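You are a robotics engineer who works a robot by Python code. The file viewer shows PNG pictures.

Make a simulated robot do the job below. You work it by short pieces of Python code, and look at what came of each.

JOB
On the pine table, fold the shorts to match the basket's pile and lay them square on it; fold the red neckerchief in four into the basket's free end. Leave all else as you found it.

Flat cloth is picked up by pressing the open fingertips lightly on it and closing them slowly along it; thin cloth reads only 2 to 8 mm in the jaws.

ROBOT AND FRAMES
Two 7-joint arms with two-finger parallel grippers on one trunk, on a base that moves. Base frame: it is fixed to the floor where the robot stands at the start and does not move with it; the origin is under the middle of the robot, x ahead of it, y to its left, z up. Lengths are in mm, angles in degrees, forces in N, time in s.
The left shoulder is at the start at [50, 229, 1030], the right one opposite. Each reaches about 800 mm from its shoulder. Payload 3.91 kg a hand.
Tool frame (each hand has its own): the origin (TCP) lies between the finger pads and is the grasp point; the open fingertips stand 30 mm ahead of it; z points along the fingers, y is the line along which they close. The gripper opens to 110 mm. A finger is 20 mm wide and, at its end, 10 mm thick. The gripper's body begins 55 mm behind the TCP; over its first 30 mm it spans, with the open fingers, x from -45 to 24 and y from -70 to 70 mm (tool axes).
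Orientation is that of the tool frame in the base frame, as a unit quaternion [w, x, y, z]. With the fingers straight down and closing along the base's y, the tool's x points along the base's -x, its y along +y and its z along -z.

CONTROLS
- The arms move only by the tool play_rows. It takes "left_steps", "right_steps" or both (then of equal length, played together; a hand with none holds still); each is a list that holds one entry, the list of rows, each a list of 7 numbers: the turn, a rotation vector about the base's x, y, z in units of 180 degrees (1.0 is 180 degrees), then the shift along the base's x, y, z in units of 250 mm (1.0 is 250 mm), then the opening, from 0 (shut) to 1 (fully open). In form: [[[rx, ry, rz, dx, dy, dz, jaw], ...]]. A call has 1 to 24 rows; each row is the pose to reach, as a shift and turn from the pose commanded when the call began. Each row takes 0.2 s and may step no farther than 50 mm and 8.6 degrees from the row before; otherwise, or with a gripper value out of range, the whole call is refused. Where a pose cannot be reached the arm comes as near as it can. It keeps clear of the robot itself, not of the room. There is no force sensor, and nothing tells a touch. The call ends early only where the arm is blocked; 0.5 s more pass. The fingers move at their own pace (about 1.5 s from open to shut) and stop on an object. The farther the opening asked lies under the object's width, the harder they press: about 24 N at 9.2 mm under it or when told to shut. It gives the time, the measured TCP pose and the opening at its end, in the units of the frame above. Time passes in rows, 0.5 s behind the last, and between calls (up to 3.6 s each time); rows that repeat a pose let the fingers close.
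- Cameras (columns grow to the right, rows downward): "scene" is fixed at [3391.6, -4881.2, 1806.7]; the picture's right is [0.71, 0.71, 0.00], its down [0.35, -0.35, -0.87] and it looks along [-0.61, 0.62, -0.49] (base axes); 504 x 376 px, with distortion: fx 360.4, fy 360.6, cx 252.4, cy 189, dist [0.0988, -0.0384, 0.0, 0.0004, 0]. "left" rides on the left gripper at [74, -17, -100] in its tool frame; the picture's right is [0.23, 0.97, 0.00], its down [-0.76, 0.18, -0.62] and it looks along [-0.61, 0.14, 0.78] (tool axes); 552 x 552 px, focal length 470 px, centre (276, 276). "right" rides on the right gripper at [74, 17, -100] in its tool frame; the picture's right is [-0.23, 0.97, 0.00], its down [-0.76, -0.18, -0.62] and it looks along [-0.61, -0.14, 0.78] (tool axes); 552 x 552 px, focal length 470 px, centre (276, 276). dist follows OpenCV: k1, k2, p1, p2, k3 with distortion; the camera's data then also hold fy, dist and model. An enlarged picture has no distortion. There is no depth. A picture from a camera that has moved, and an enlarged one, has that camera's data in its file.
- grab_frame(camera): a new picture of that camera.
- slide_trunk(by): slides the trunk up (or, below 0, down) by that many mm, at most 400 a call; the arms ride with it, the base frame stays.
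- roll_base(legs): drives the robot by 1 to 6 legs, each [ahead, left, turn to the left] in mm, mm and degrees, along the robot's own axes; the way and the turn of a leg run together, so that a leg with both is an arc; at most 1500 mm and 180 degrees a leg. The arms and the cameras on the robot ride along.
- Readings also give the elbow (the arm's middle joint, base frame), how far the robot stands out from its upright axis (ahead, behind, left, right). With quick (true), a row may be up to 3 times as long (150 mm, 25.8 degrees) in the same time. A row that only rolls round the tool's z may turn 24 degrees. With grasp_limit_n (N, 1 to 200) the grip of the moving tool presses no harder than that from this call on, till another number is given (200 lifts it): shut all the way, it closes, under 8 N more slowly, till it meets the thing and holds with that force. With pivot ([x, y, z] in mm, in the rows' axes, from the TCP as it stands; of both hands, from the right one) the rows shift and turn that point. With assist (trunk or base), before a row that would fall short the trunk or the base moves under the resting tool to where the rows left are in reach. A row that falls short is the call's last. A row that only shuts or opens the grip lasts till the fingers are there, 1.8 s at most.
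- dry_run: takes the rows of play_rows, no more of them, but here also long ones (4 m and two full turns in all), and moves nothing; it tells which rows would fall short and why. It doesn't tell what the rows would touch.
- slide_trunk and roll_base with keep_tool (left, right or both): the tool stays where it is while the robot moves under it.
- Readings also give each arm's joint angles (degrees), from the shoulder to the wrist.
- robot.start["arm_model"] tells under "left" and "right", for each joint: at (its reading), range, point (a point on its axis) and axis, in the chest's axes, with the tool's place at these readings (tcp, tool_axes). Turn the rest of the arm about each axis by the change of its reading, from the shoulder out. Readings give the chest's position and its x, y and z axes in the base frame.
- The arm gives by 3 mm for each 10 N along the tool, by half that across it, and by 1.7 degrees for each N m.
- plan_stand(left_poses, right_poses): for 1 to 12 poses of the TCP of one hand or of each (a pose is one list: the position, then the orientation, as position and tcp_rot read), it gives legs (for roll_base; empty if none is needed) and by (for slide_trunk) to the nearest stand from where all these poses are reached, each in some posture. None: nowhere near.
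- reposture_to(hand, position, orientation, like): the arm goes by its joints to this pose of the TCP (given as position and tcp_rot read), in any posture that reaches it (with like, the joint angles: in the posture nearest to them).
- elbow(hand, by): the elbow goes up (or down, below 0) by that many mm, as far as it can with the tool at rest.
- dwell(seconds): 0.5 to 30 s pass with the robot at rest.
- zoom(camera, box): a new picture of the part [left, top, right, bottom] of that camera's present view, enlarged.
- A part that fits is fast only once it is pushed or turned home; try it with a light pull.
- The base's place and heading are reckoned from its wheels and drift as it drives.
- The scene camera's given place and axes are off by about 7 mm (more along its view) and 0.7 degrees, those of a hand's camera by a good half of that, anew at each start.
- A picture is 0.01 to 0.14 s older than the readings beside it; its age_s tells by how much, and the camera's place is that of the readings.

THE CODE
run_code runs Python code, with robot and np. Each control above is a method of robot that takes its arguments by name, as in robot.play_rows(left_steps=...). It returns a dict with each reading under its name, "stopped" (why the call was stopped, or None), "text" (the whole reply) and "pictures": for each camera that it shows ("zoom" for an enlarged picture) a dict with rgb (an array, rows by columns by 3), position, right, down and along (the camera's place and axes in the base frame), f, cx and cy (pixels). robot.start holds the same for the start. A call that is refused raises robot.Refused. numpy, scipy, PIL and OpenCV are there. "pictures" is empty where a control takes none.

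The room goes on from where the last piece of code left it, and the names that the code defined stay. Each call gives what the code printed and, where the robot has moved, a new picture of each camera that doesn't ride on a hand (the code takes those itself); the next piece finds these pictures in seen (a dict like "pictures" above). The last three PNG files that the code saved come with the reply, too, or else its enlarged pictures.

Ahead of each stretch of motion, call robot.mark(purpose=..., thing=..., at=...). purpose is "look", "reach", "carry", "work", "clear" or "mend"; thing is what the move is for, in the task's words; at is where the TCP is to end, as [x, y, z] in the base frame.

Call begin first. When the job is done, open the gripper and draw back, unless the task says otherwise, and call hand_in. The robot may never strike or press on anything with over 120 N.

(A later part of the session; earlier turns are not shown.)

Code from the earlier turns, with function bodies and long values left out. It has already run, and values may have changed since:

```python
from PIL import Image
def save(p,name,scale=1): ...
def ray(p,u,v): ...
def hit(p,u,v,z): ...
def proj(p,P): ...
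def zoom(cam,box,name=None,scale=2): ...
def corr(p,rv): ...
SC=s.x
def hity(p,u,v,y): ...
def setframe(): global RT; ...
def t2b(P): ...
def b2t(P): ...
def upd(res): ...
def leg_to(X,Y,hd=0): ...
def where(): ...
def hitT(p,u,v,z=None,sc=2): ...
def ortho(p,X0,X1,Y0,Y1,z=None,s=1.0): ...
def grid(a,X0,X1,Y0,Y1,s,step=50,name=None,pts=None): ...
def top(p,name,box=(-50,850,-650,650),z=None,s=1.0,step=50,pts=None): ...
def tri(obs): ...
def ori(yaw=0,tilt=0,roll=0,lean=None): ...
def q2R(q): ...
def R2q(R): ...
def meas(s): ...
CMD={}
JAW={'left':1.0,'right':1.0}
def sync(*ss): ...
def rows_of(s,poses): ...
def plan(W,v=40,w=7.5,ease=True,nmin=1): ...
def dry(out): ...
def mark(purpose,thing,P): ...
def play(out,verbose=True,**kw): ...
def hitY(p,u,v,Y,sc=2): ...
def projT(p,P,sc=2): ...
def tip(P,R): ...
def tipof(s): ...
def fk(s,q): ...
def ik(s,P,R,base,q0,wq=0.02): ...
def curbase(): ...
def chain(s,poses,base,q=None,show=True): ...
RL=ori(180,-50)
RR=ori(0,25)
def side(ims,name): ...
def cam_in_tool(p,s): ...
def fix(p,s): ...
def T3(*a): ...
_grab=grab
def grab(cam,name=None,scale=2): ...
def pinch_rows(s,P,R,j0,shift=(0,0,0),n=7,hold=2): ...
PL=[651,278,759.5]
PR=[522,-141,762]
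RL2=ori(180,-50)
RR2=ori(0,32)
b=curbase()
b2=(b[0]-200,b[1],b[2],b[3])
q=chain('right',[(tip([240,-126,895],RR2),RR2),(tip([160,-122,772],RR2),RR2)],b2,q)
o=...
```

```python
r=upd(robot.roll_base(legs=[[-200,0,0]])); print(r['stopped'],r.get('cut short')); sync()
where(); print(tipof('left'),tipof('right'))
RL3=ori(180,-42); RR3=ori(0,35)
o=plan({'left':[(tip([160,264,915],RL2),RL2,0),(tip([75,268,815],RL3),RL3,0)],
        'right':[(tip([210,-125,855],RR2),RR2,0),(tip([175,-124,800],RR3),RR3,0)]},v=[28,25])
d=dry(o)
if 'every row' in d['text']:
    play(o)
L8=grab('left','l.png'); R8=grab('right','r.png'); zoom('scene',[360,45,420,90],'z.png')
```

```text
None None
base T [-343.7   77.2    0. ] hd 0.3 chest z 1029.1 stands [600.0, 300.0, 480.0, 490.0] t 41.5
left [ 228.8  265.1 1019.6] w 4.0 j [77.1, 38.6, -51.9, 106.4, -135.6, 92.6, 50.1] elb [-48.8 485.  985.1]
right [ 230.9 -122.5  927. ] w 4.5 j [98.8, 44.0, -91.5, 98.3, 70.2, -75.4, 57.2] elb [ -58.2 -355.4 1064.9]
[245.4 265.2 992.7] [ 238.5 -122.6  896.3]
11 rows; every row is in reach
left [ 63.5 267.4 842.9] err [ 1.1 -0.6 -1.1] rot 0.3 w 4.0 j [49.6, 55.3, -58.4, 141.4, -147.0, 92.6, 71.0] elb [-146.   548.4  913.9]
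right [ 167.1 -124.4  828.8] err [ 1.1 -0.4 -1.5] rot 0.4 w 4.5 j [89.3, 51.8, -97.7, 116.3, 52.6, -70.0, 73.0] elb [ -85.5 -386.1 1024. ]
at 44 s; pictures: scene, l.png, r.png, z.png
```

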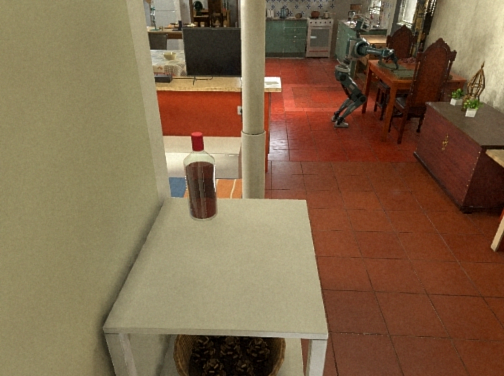

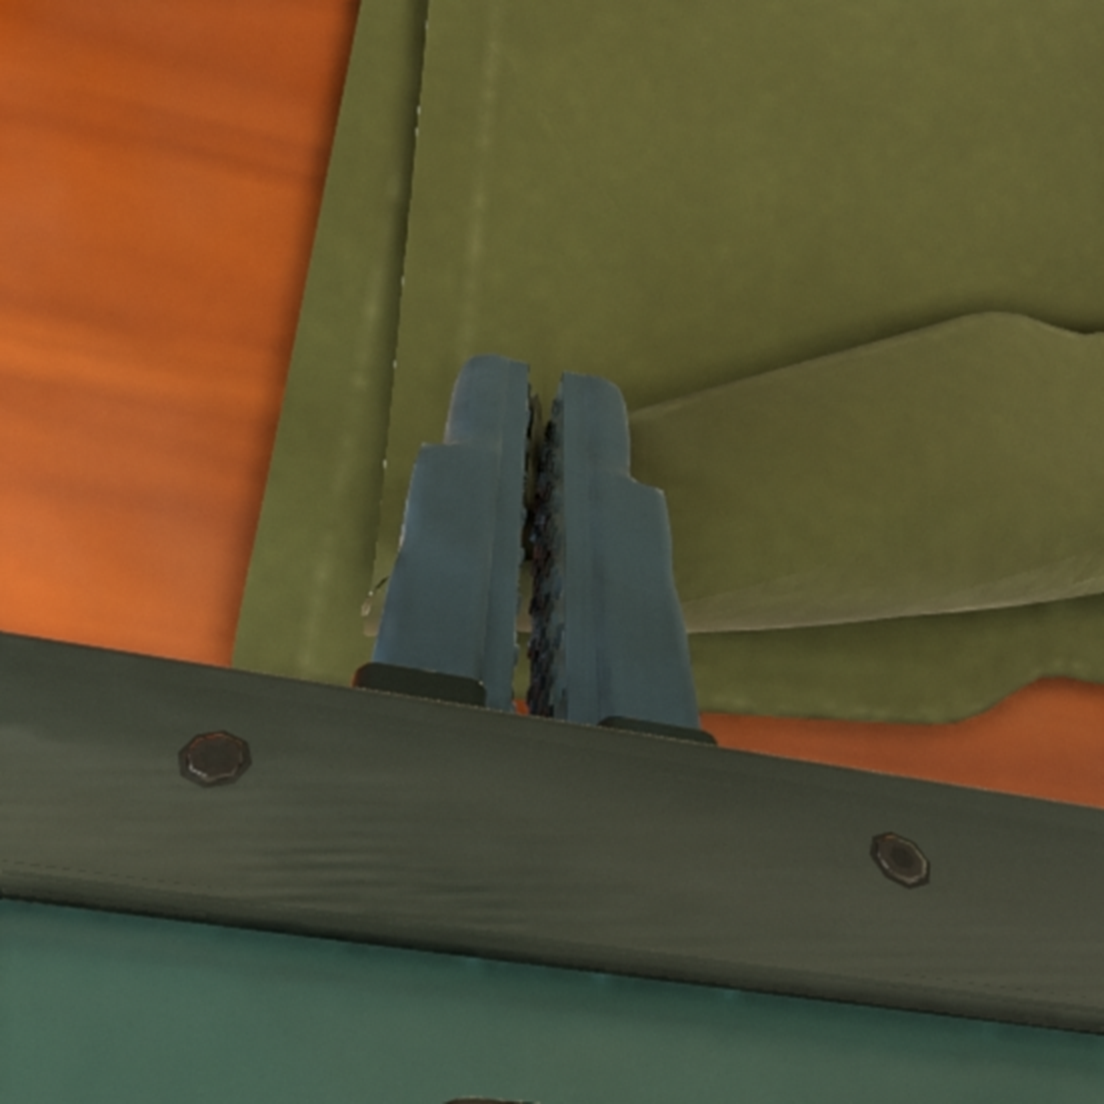

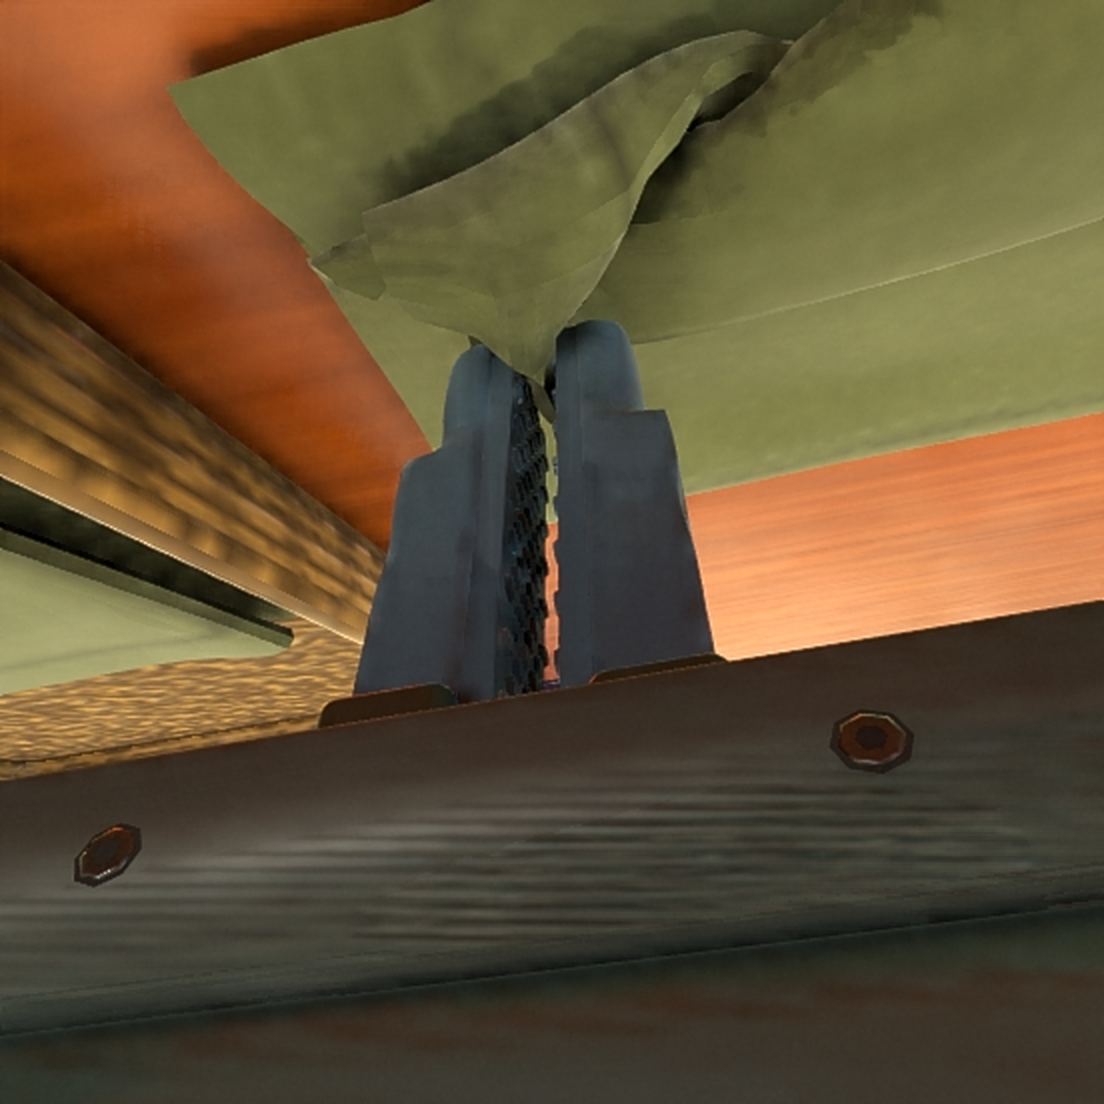

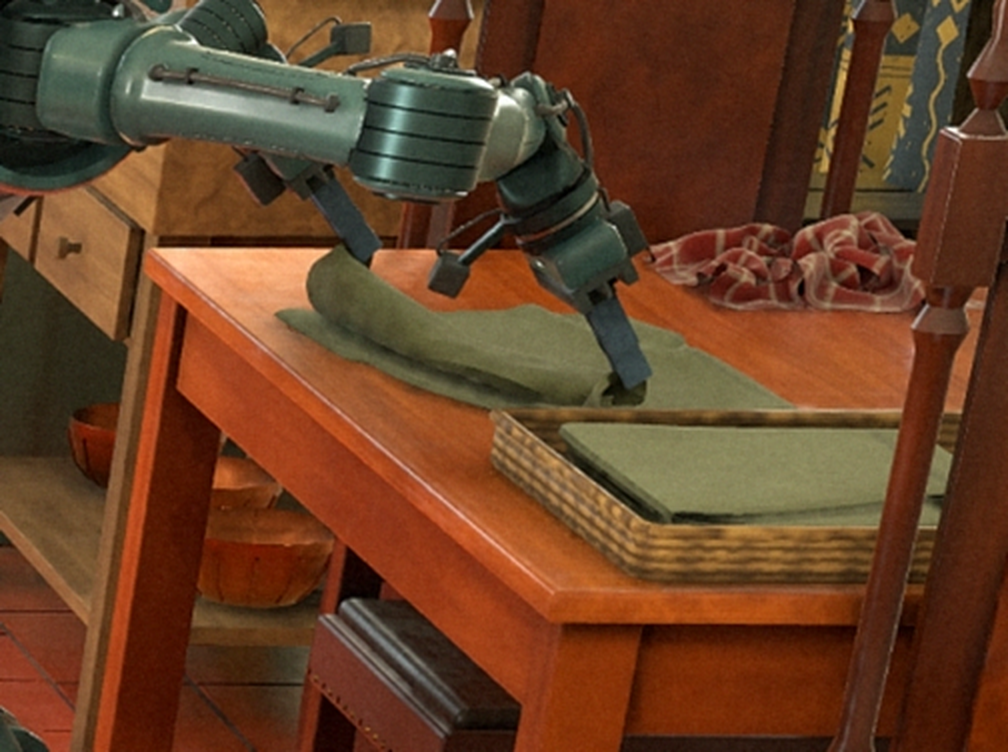

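```python
A=top(L8,None,box=(-30,250,130,400),z=765,s=2.4,step=25); B=top(R8,None,box=(100,450,-230,20),z=765,s=2.0,step=25)
side([A,B],'t.png')
def scene_top(name,box=(-50,750,-300,650),z=765,s=1.0,zb=[365,55,415,85]):
    p=corr(robot.zoom(camera='scene',box=zb)['pictures']['zoom'],SC)
    return p,top(p,name,box=box,z=z,s=s)
zz=zoom('scene',[372,55,412,85],'z.png')
zzc=corr(zz,SC)
top(zzc,'t2.png',box=(-50,750,-300,650),z=762)
```

```text
at 44 s; pictures: t.png, z.png, t2.png
```

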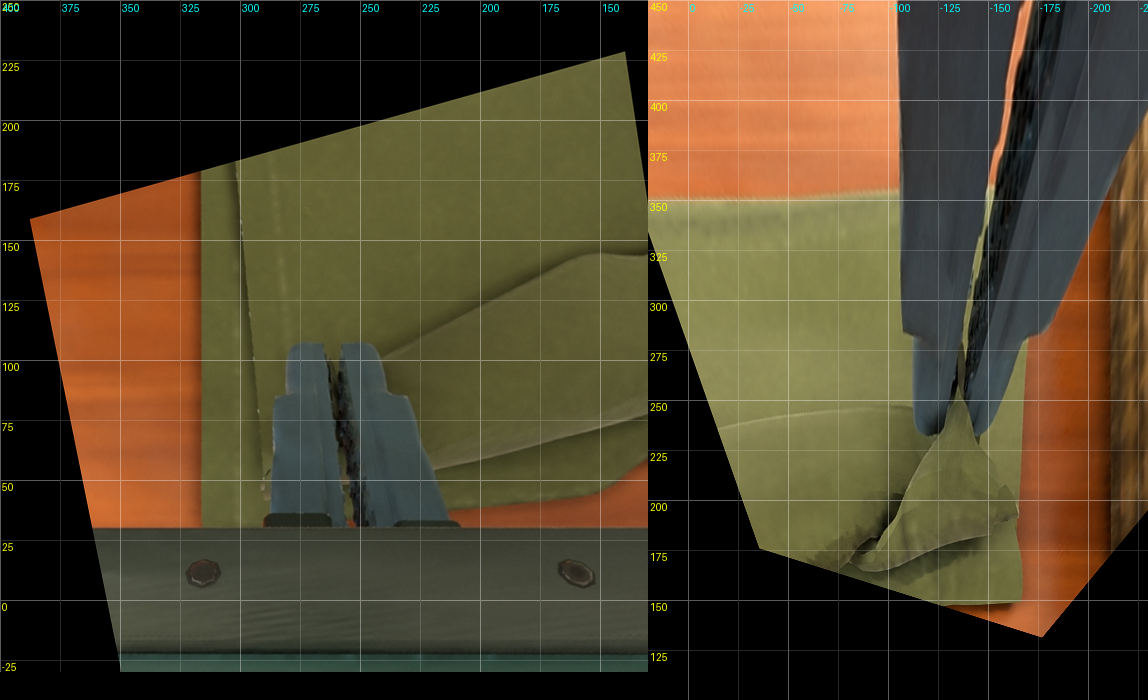

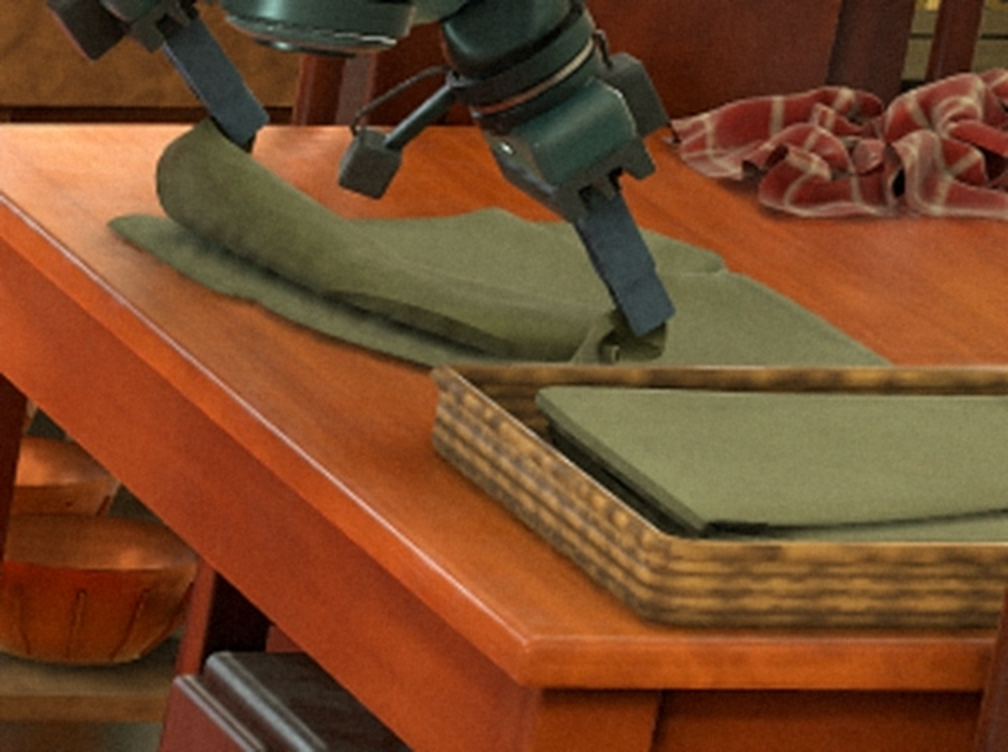

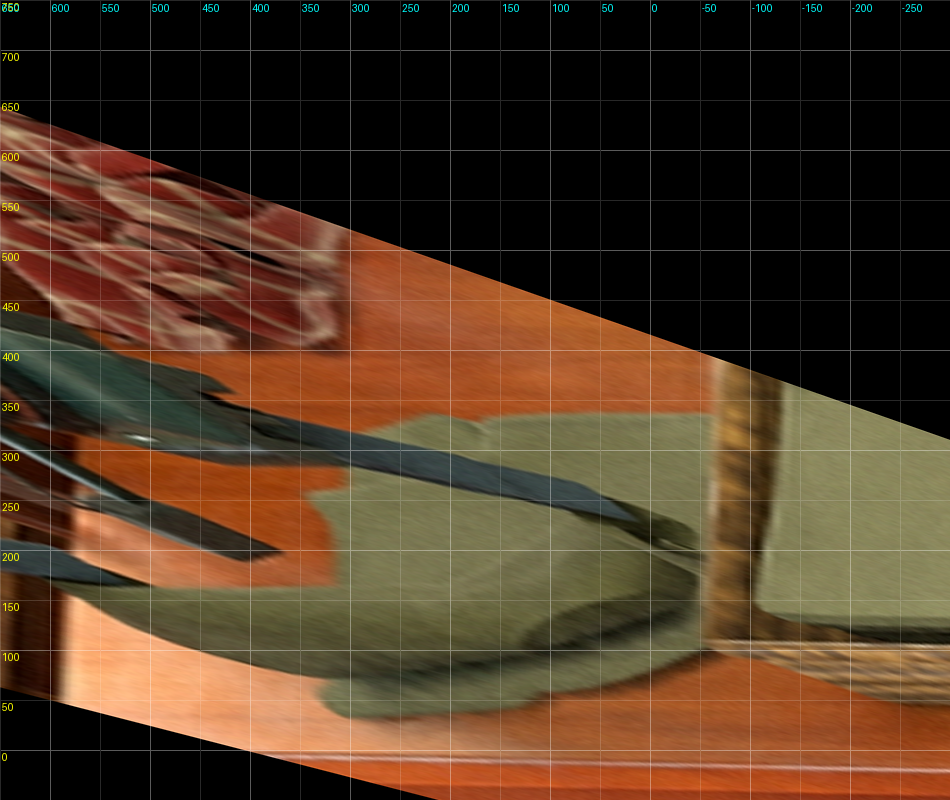

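```python
RL4=ori(180,-38); RR4=ori(0,38)
o=plan({'left':[(tip([80,281,842],RL4),RL4,0)],'right':[(tip([180,-128,817],RR4),RR4,0)]},v=14)
dry(o); play(o)
zoom('scene',[372,55,412,85],'z0.png')
RL5=ori(180,-18); RR5=ori(0,22)
o={'left':[(CMD['left'][0],RL4,j) for j in(0.15,0.3,0.4)],'right':[(CMD['right'][0],RR4,j) for j in(0.15,0.3,0.4)]}
JAW['left']=JAW['right']=0.4
o2=plan({'left':[(tip([20,281,850],RL5),RL5,0.5)],'right':[(tip([115,-128,835],RR5),RR5,0.5)]},v=22,w=6)
o={s:o[s]+o2[s] for s in o}
d=dry(o)
mark('clear','shorts',o['left'][-1][0])
if 'every row' in d['text']: play(o)
zoom('scene',[372,55,412,85],'z.png'); R9=grab('right','r.png')
```

```text
4 rows; every row is in reach
left [ 70.3 280.6 871.2] err [ 0.9 -0.4 -0.6] rot 0.3 w 4.0 j [54.5, 56.3, -53.2, 139.1, -134.6, 95.2, 67.3] elb [-139.8  552.   930.8]
right [ 171.  -127.2  845.7] err [ 1.6  0.8 -1.1] rot 0.3 w 4.5 j [90.1, 52.8, -96.7, 117.7, 50.4, -70.6, 73.8] elb [ -89.  -389.7 1027.1]
8 rows; every row is in reach
left [ 21.3 281.  881. ] err [ 1.  -0.  -0.6] rot 0.3 w 54.0 j [65.6, 56.3, -55.2, 137.0, -107.1, 104.0, 71.3] elb [-123.3  551.5  962.9]
right [ 113.6 -128.2  865.1] err [ 0.6 -0.2 -1.5] rot 0.2 w 54.8 j [94.7, 54.3, -93.0, 120.5, 72.4, -81.0, 68.3] elb [ -94.9 -394.9 1044. ]
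at 49 s; pictures: scene, z0.png, z.png, r.png
```

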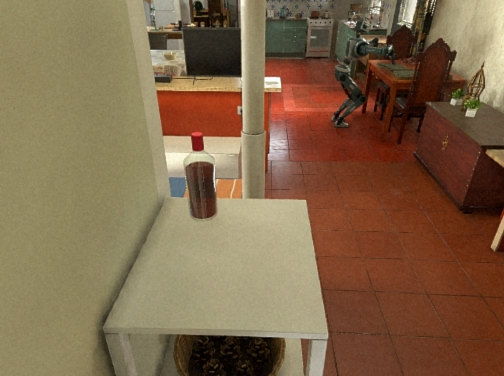

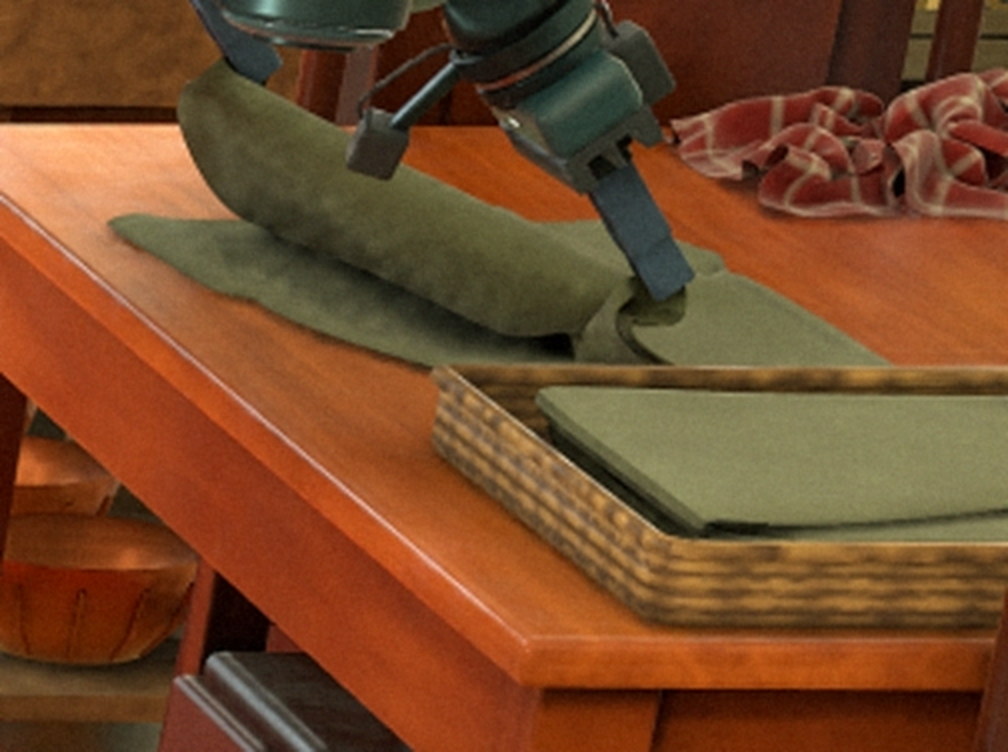

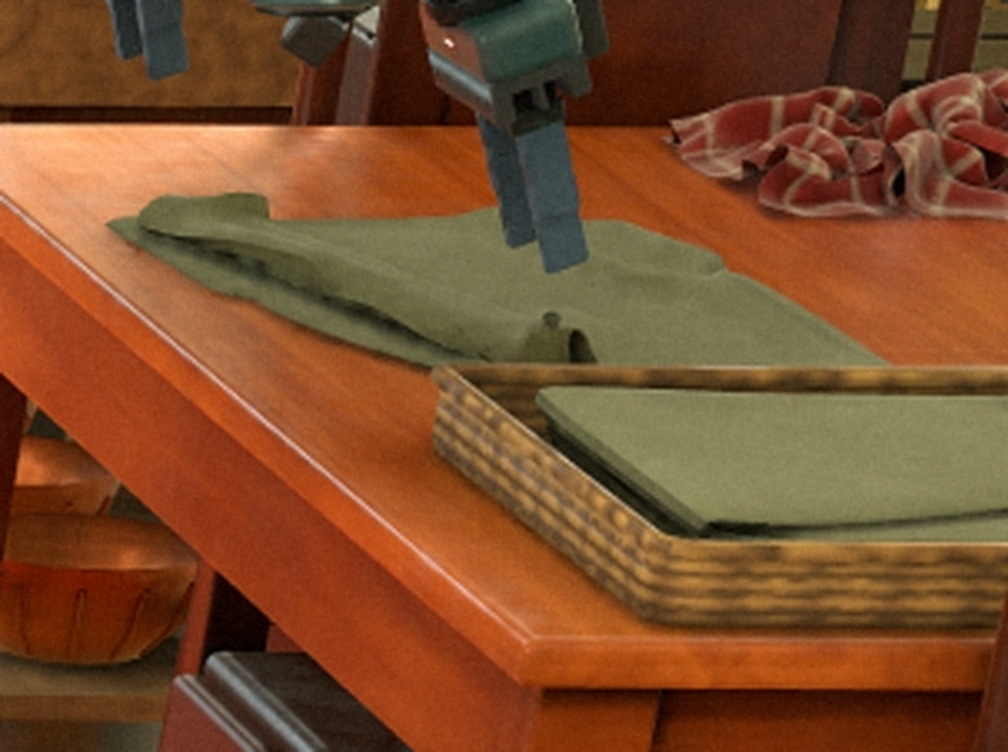

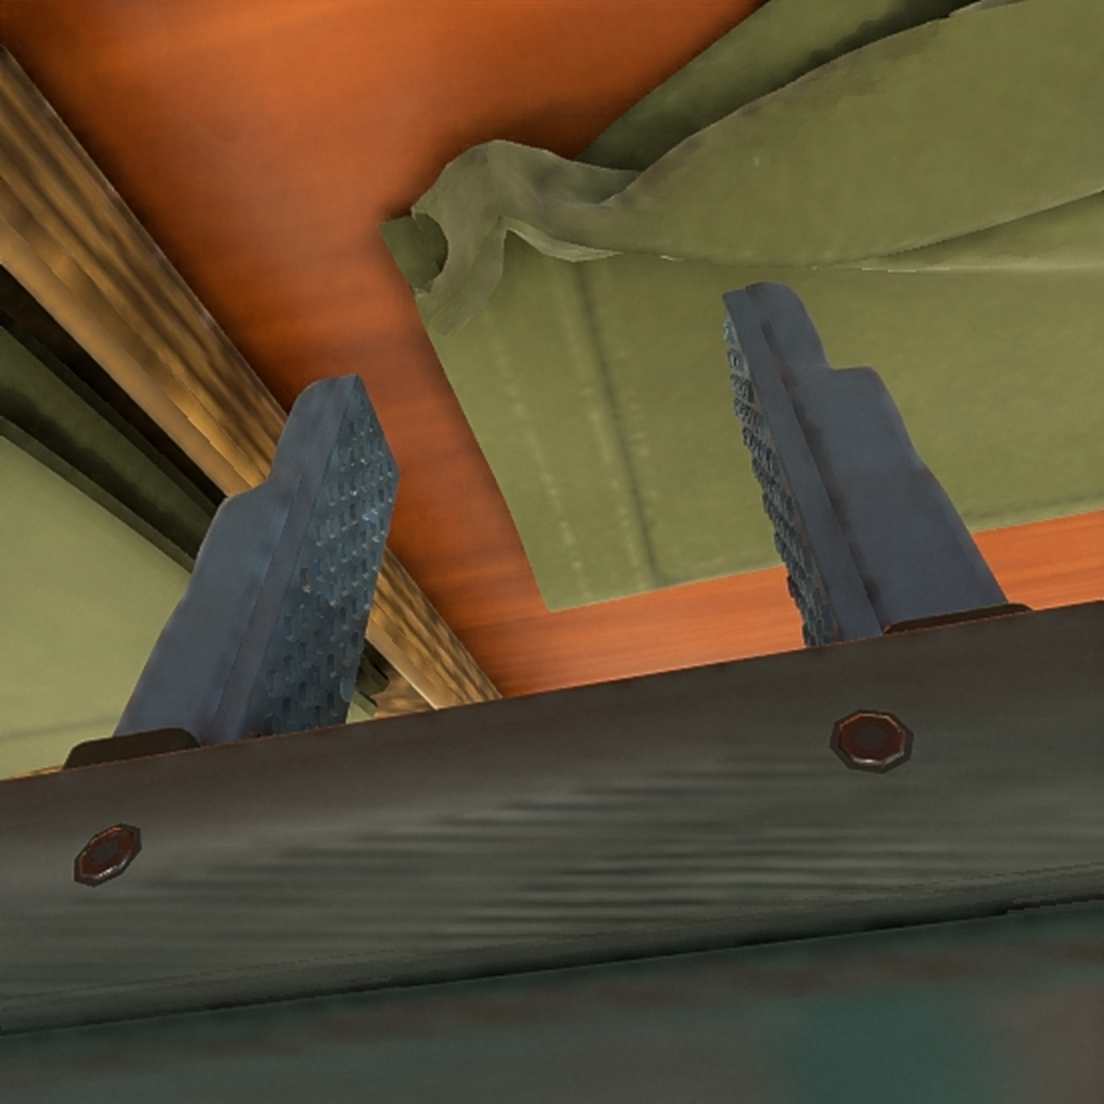

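```python
o=plan({'left':[([160,225,1020],ori(180,-26),0.9)],'right':[([70,-30,1000],ori(0,0),0.9)]})
d=dry(o)
mark('look','shorts',[160,225,1020])
if 'every row' in d['text']: play(o)
L10=grab('left','l.png'); R10=grab('right','r.png')
bx=(-20,400,-230,370)
A=top(L10,None,box=bx,z=768,s=1.5); B=top(R10,None,box=bx,z=768,s=1.5)
def stack(ims,name):
    W=max(i.width for i in ims); H=sum(i.height for i in ims); c=Image.new('RGB',(W,H)); y=0
    for i in ims: c.paste(i,(0,y)); y+=i.height
    c.save(name)
stack([A,B],'t.png')
```

```text
7 rows; every row is in reach
left [ 160.8  224.8 1019.3] err [ 0.8 -0.2 -0.7] rot 0.2 w 99.5 j [98.2, 36.8, -70.3, 102.1, -102.1, 101.4, 61.4] elb [ -40.8  474.5 1071.9]
right [ 71.  -30.  999.4] err [ 1.  -0.  -0.6] rot 0.1 w 98.5 j [108.6, 32.1, -83.5, 101.4, 109.0, -102.6, 72.7] elb [ -34.5 -301.7 1117.9]
at 51 s; pictures: scene, l.png, r.png, t.png
```

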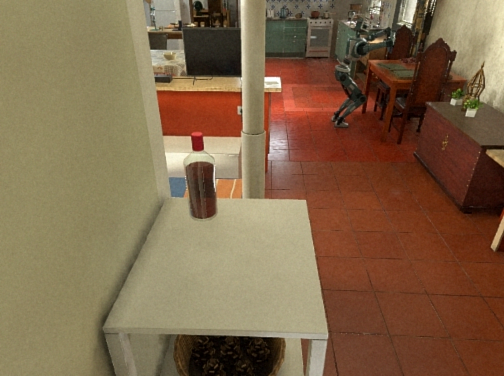

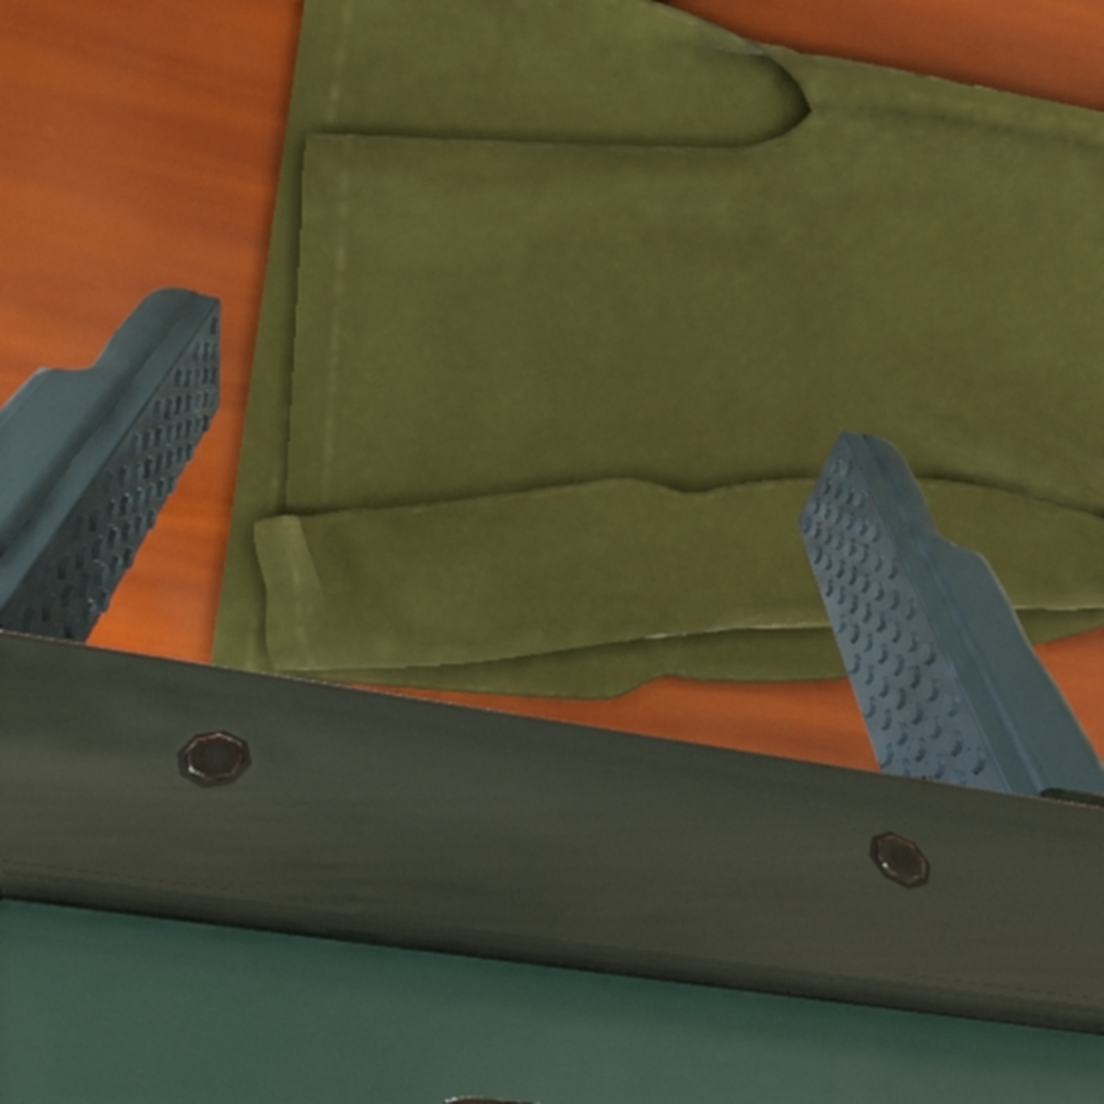

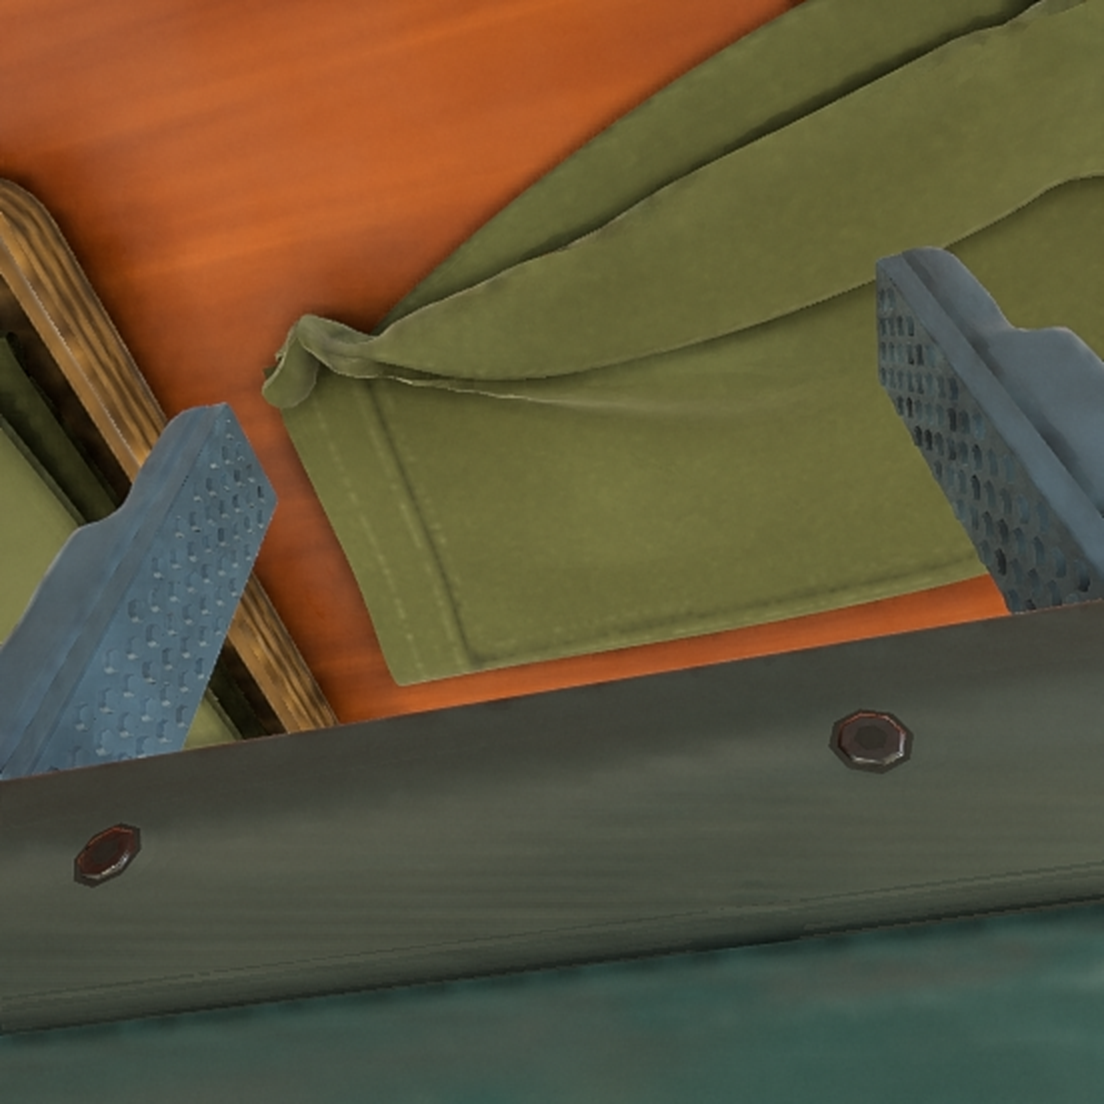

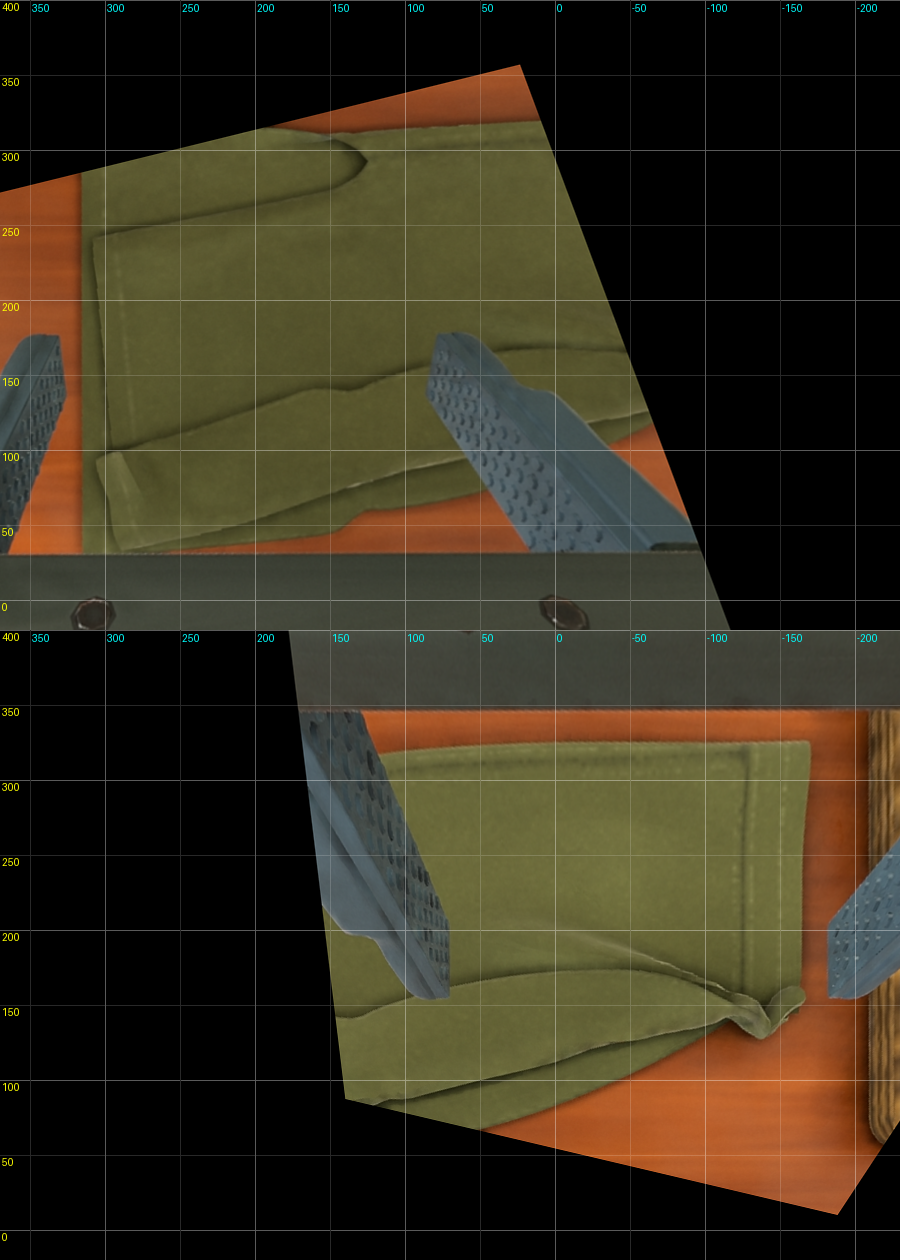

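```python
a=zoom('left',[90,220,230,360],'z.png',scale=1.6)
b=zoom('right',[110,120,250,260],'z2.png',scale=1.6)
for n,u,v in [('peak',(500,141),(303,315)),('notch',(510,230),(299,345)),('flap start',(641,172),(380,335)),('far waist',(552,611),(398,686)),('corner',(415,293),(270,405))]:
    print(n,tri([(R9,*u),(R10,*v)]))
print(tri([(L10,688,492),(R10,1085,176)]),tri([(L10,655,636),(R10,1035,5)]))
```

```text
peak (array([ 121.5, -132.4,  782. ]), [0.7, 0.7])
notch (array([ 125.3, -132.1,  799.9]), [0.2, 0.2])
flap start (array([ 135.2, -108.4,  781.9]), [0.6, 0.6])
far waist (array([ 314. , -164.2,  780.1]), [0.1, 0.1])
corner (array([ 154.3, -160.2,  779.3]), [0.7, 0.7])
(array([139.7, 137.5, 773.2]), [0.8, 0.8]) (array([ 80.1, 127.6, 760.2]), [7.7, 7.7])
at 51 s; pictures: z.png, z2.png
```

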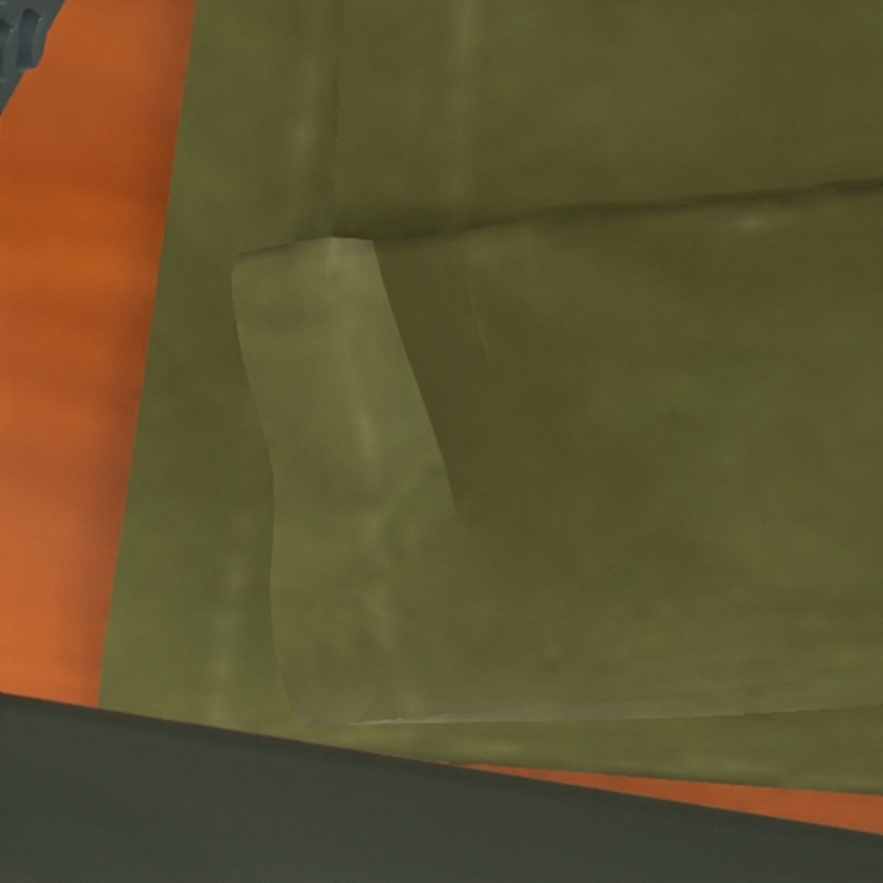

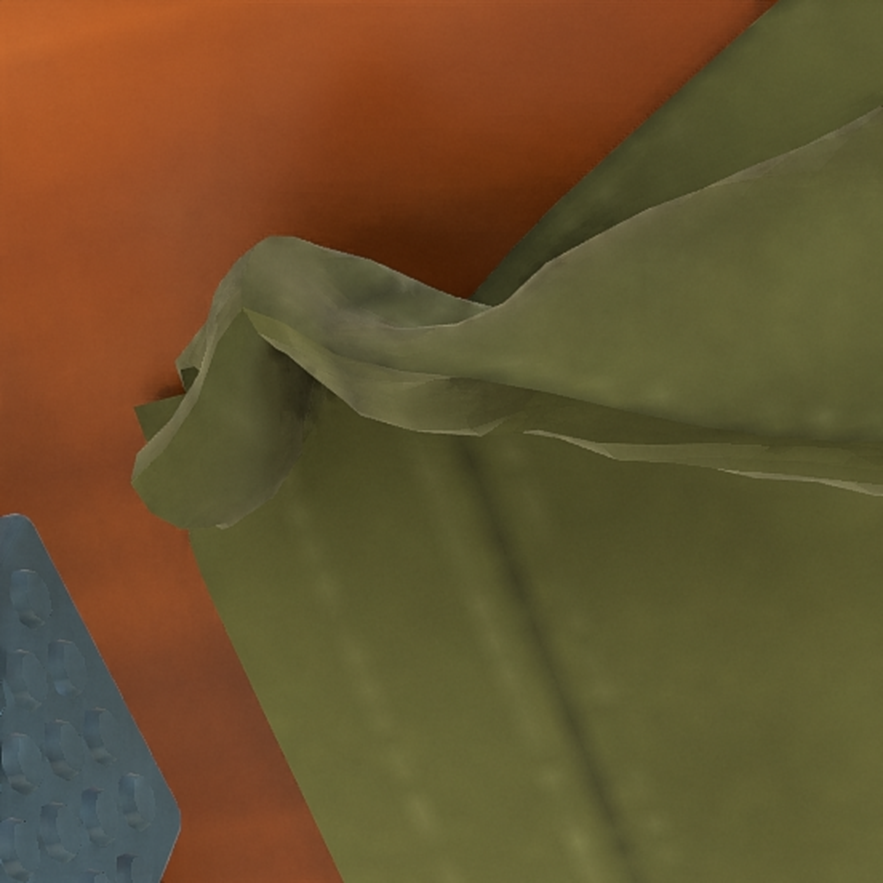

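```python
def tp(P,R,d=30):
    "TCP such that the middle of the fingertips' end (d ahead of TCP) is at P"
    return np.array(P,float)-d*R.as_matrix()[:,2]
def tpof(s,d=30):
    P,R=meas(s); return P+d*R.as_matrix()[:,2]
b=curbase()
GL=ori(180,38); GR=ori(90,0)
EL=ori(180,-50); ER=ori(90,0,lean=(50,0))
o=plan({'left':[(tip([110,288,900],ori(180,15)),ori(180,15),0.6),(tip([92,288,815],GL),GL,0.45)],'right':[(tp([130,-110,900],GR),ori(60,0),0.7),(tp([138,-135,835],GR),GR,0.55)]})
dry(o)
q=chain('left',o['left'][::3]+[(tip([85,288,776],GL),GL),(tp([150,285,930],ori(180,0)),ori(180,0)),(tp([350,285,1060],ori(180,-45)),ori(180,-45)),(tp([150,285,960],EL),EL),(tp([60,285,810],EL),EL)],b)
q=chain('right',o['right'][::3]+[(tp([138,-135,778],GR),GR),(tp([345,-135,940],GR),GR),(tp([170,-135,790],ER),ER)],b)
```

```text
13 rows; every row is in reach
left [ 154.2  232.7 1017.2] q [ 98.  37. -70. 102. -99. 103.  61.] err 0.0 0.0 elb [ -40.9  480.3 1071.8]
left [129.2 265.9 991.8] q [ 96.  40. -69.  99. -89. 109.  58.] err 0.0 0.0 elb [ -49.5  494.8 1059.6]
left [112.4 285.4 952.8] q [ 91.  41. -71.  93. -81. 114.  55.] err 0.0 0.0 elb [ -50.   497.5 1040.3]
left [105.  288.  902.8] q [ 90.  38. -81.  84. -73. 115.  51.] err 0.0 0.0 elb [ -40.4  484.9 1030.7]
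left [102.6 288.  844.8] q [ 87.  33. -92.  72. -66. 115.  44.] err 0.0 0.0 elb [ -25.5  461.  1015.6]
left [ 95.6 288.  805.8] q [ 84.  34. -93.  73. -68. 111.  43.] err 0.0 0.0 elb [-28.1 463.1 998.5]
left [150. 285. 960.] q [101.  41. -84.  89. -81. 103.  50.] err 0.0 0.0 elb [ -53.   495.1 1079. ]
left [ 328.8  285.  1081.2] q [ 108.   31.  -86.   70. -108.   73.   40.] err 0.0 0.0 elb [ -35.1  452.5 1117. ]
left [127.  285.  979.3] q [ 102.   59.  -87.  132. -124.   81.   74.] err 0.0 0.0 elb [-124.9  564.  1065.8]
left [ 37.  285.  829.3] q [  89.   61. -112.  144. -160.   78.   96.] err 22.9 1.0 elb [-130.   569.7 1018.1]
right [ 76.5 -37.4 997.5] q [ 108.   34.  -83.  101.  108. -103.   66.] err 0.0 0.0 elb [ -36.5 -306.  1113.6]
right [104.9 -70.8 976.8] q [ 104.   37.  -83.   99.  104. -103.   37.] err 0.0 0.0 elb [ -41.8 -323.1 1094.3]
right [124.4 -98.7 946.4] q [ 100.   41.  -84.   97.   99. -101.    9.] err 0.0 0.0 elb [ -47.8 -337.4 1075.1]
right [ 134.4 -120.9  908.2] q [ 96.  44. -86.  97.  96. -98. -17.] err 0.0 0.0 elb [ -55.3 -350.4 1055.8]
right [ 138. -135.  865.] q [ 92.  46. -88.  98.  92. -93. -38.] err 0.0 0.0 elb [ -61.5 -359.2 1037.3]
right [ 138. -135.  808.] q [ 86.  46. -91.  98.  87. -87. -38.] err 0.0 0.0 elb [ -61.8 -359.1 1014.4]
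right [ 345. -135.  970.] q [101.   3. -82.   8.  83. -99. -85.] err 28.5 3.4 elb [  11.6 -143.8 1092.4]
right [ 147.  -135.   809.3] q [ 61.  58. -78. 127.  22. -72. -14.] err 0.0 0.0 elb [-131.9 -404.1  945.7]
at 51 s; pictures: scene
```

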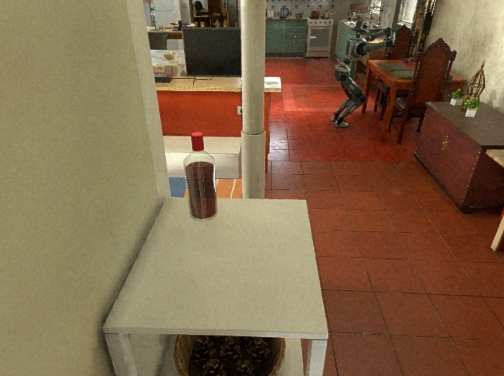

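```python
mark('mend','shorts',tip([85,288,776],GL))
r=upd(robot.slide_trunk(by=70)); print(r['stopped']); sync()
GL=ori(180,42)
b=curbase()
o=plan({'left':[(tip([110,288,930],ori(180,15)),ori(180,15),0.6),(tip([92,288,815],GL),GL,0.45)],'right':[(tp([130,-110,930],GR),ori(55,0),0.7),(tp([138,-135,830],GR),GR,0.55)]})
d=dry(o)
q=chain('left',o['left'][::4]+[(tip([85,288,776],GL),GL),(tp([150,285,930],ori(180,0)),ori(180,0)),(tp([350,285,1060],ori(180,-45)),ori(180,-45)),(tp([150,285,960],EL),EL),(tp([60,285,810],EL),EL)],b)
if 'every row' in d['text']: play(o)
L11=grab('left','l.png'); R11=grab('right','r.png'); zoom('scene',[372,55,412,85],'z.png')
```

```text
None
14 rows; every row is in reach
left [ 155.1  232.4 1081.6] q [  98.   37.  -70.  102. -100.  102.   61.] err 0.0 0.0 elb [ -40.8  480.7 1140. ]
left [ 121.4  274.1 1022.7] q [ 92.  42. -71.  99. -87. 108.  57.] err 0.0 0.0 elb [ -54.   502.4 1112.1]
left [107.4 288.  949.3] q [ 84.  40. -75.  89. -80. 112.  52.] err 0.0 0.0 elb [ -46.9  492.5 1076.7]
left [104.7 288.  855.6] q [ 77.  31. -86.  67. -74. 115.  41.] err 0.0 0.0 elb [ -25.3  449.2 1038.9]
left [ 97.6 288.  805. ] q [ 73.  29. -88.  63. -77. 112.  37.] err 0.0 0.0 elb [ -26.2  438.6 1015. ]
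left [150. 285. 960.] q [ 87.  42. -77.  93. -91. 101.  51.] err 0.0 0.0 elb [ -51.9  500.2 1092.3]
left [ 328.8  285.  1081.2] q [  96.   34.  -78.   77. -119.   73.   43.] err 0.0 0.0 elb [ -30.1  466.1 1130.5]
left [127.  285.  979.3] q [  82.   60.  -81.  134. -139.   80.   76.] err 0.0 0.0 elb [-124.4  565.6 1078.8]
left [ 37.  285.  829.3] q [ 109.   38. -147.  141. -164.   76.  128.] err 15.2 4.0 elb [ -53.6  490.7 1165. ]
left [104.  288.  844.1] err [-0.6 -0.   0.1] rot 0.2 w 49.5 j [84.3, 28.8, -102.9, 63.5, -63.7, 108.7, 35.0] elb [ -16.7  436.1 1068. ]
right [ 137.6 -135.2  860.4] err [-0.4 -0.2  0.4] rot 0.2 w 60.5 j [84.5, 45.1, -91.5, 97.0, 85.4, -85.1, -37.7] elb [ -60.2 -360.5 1078. ]
at 56 s; pictures: scene, l.png, r.png, z.png
```

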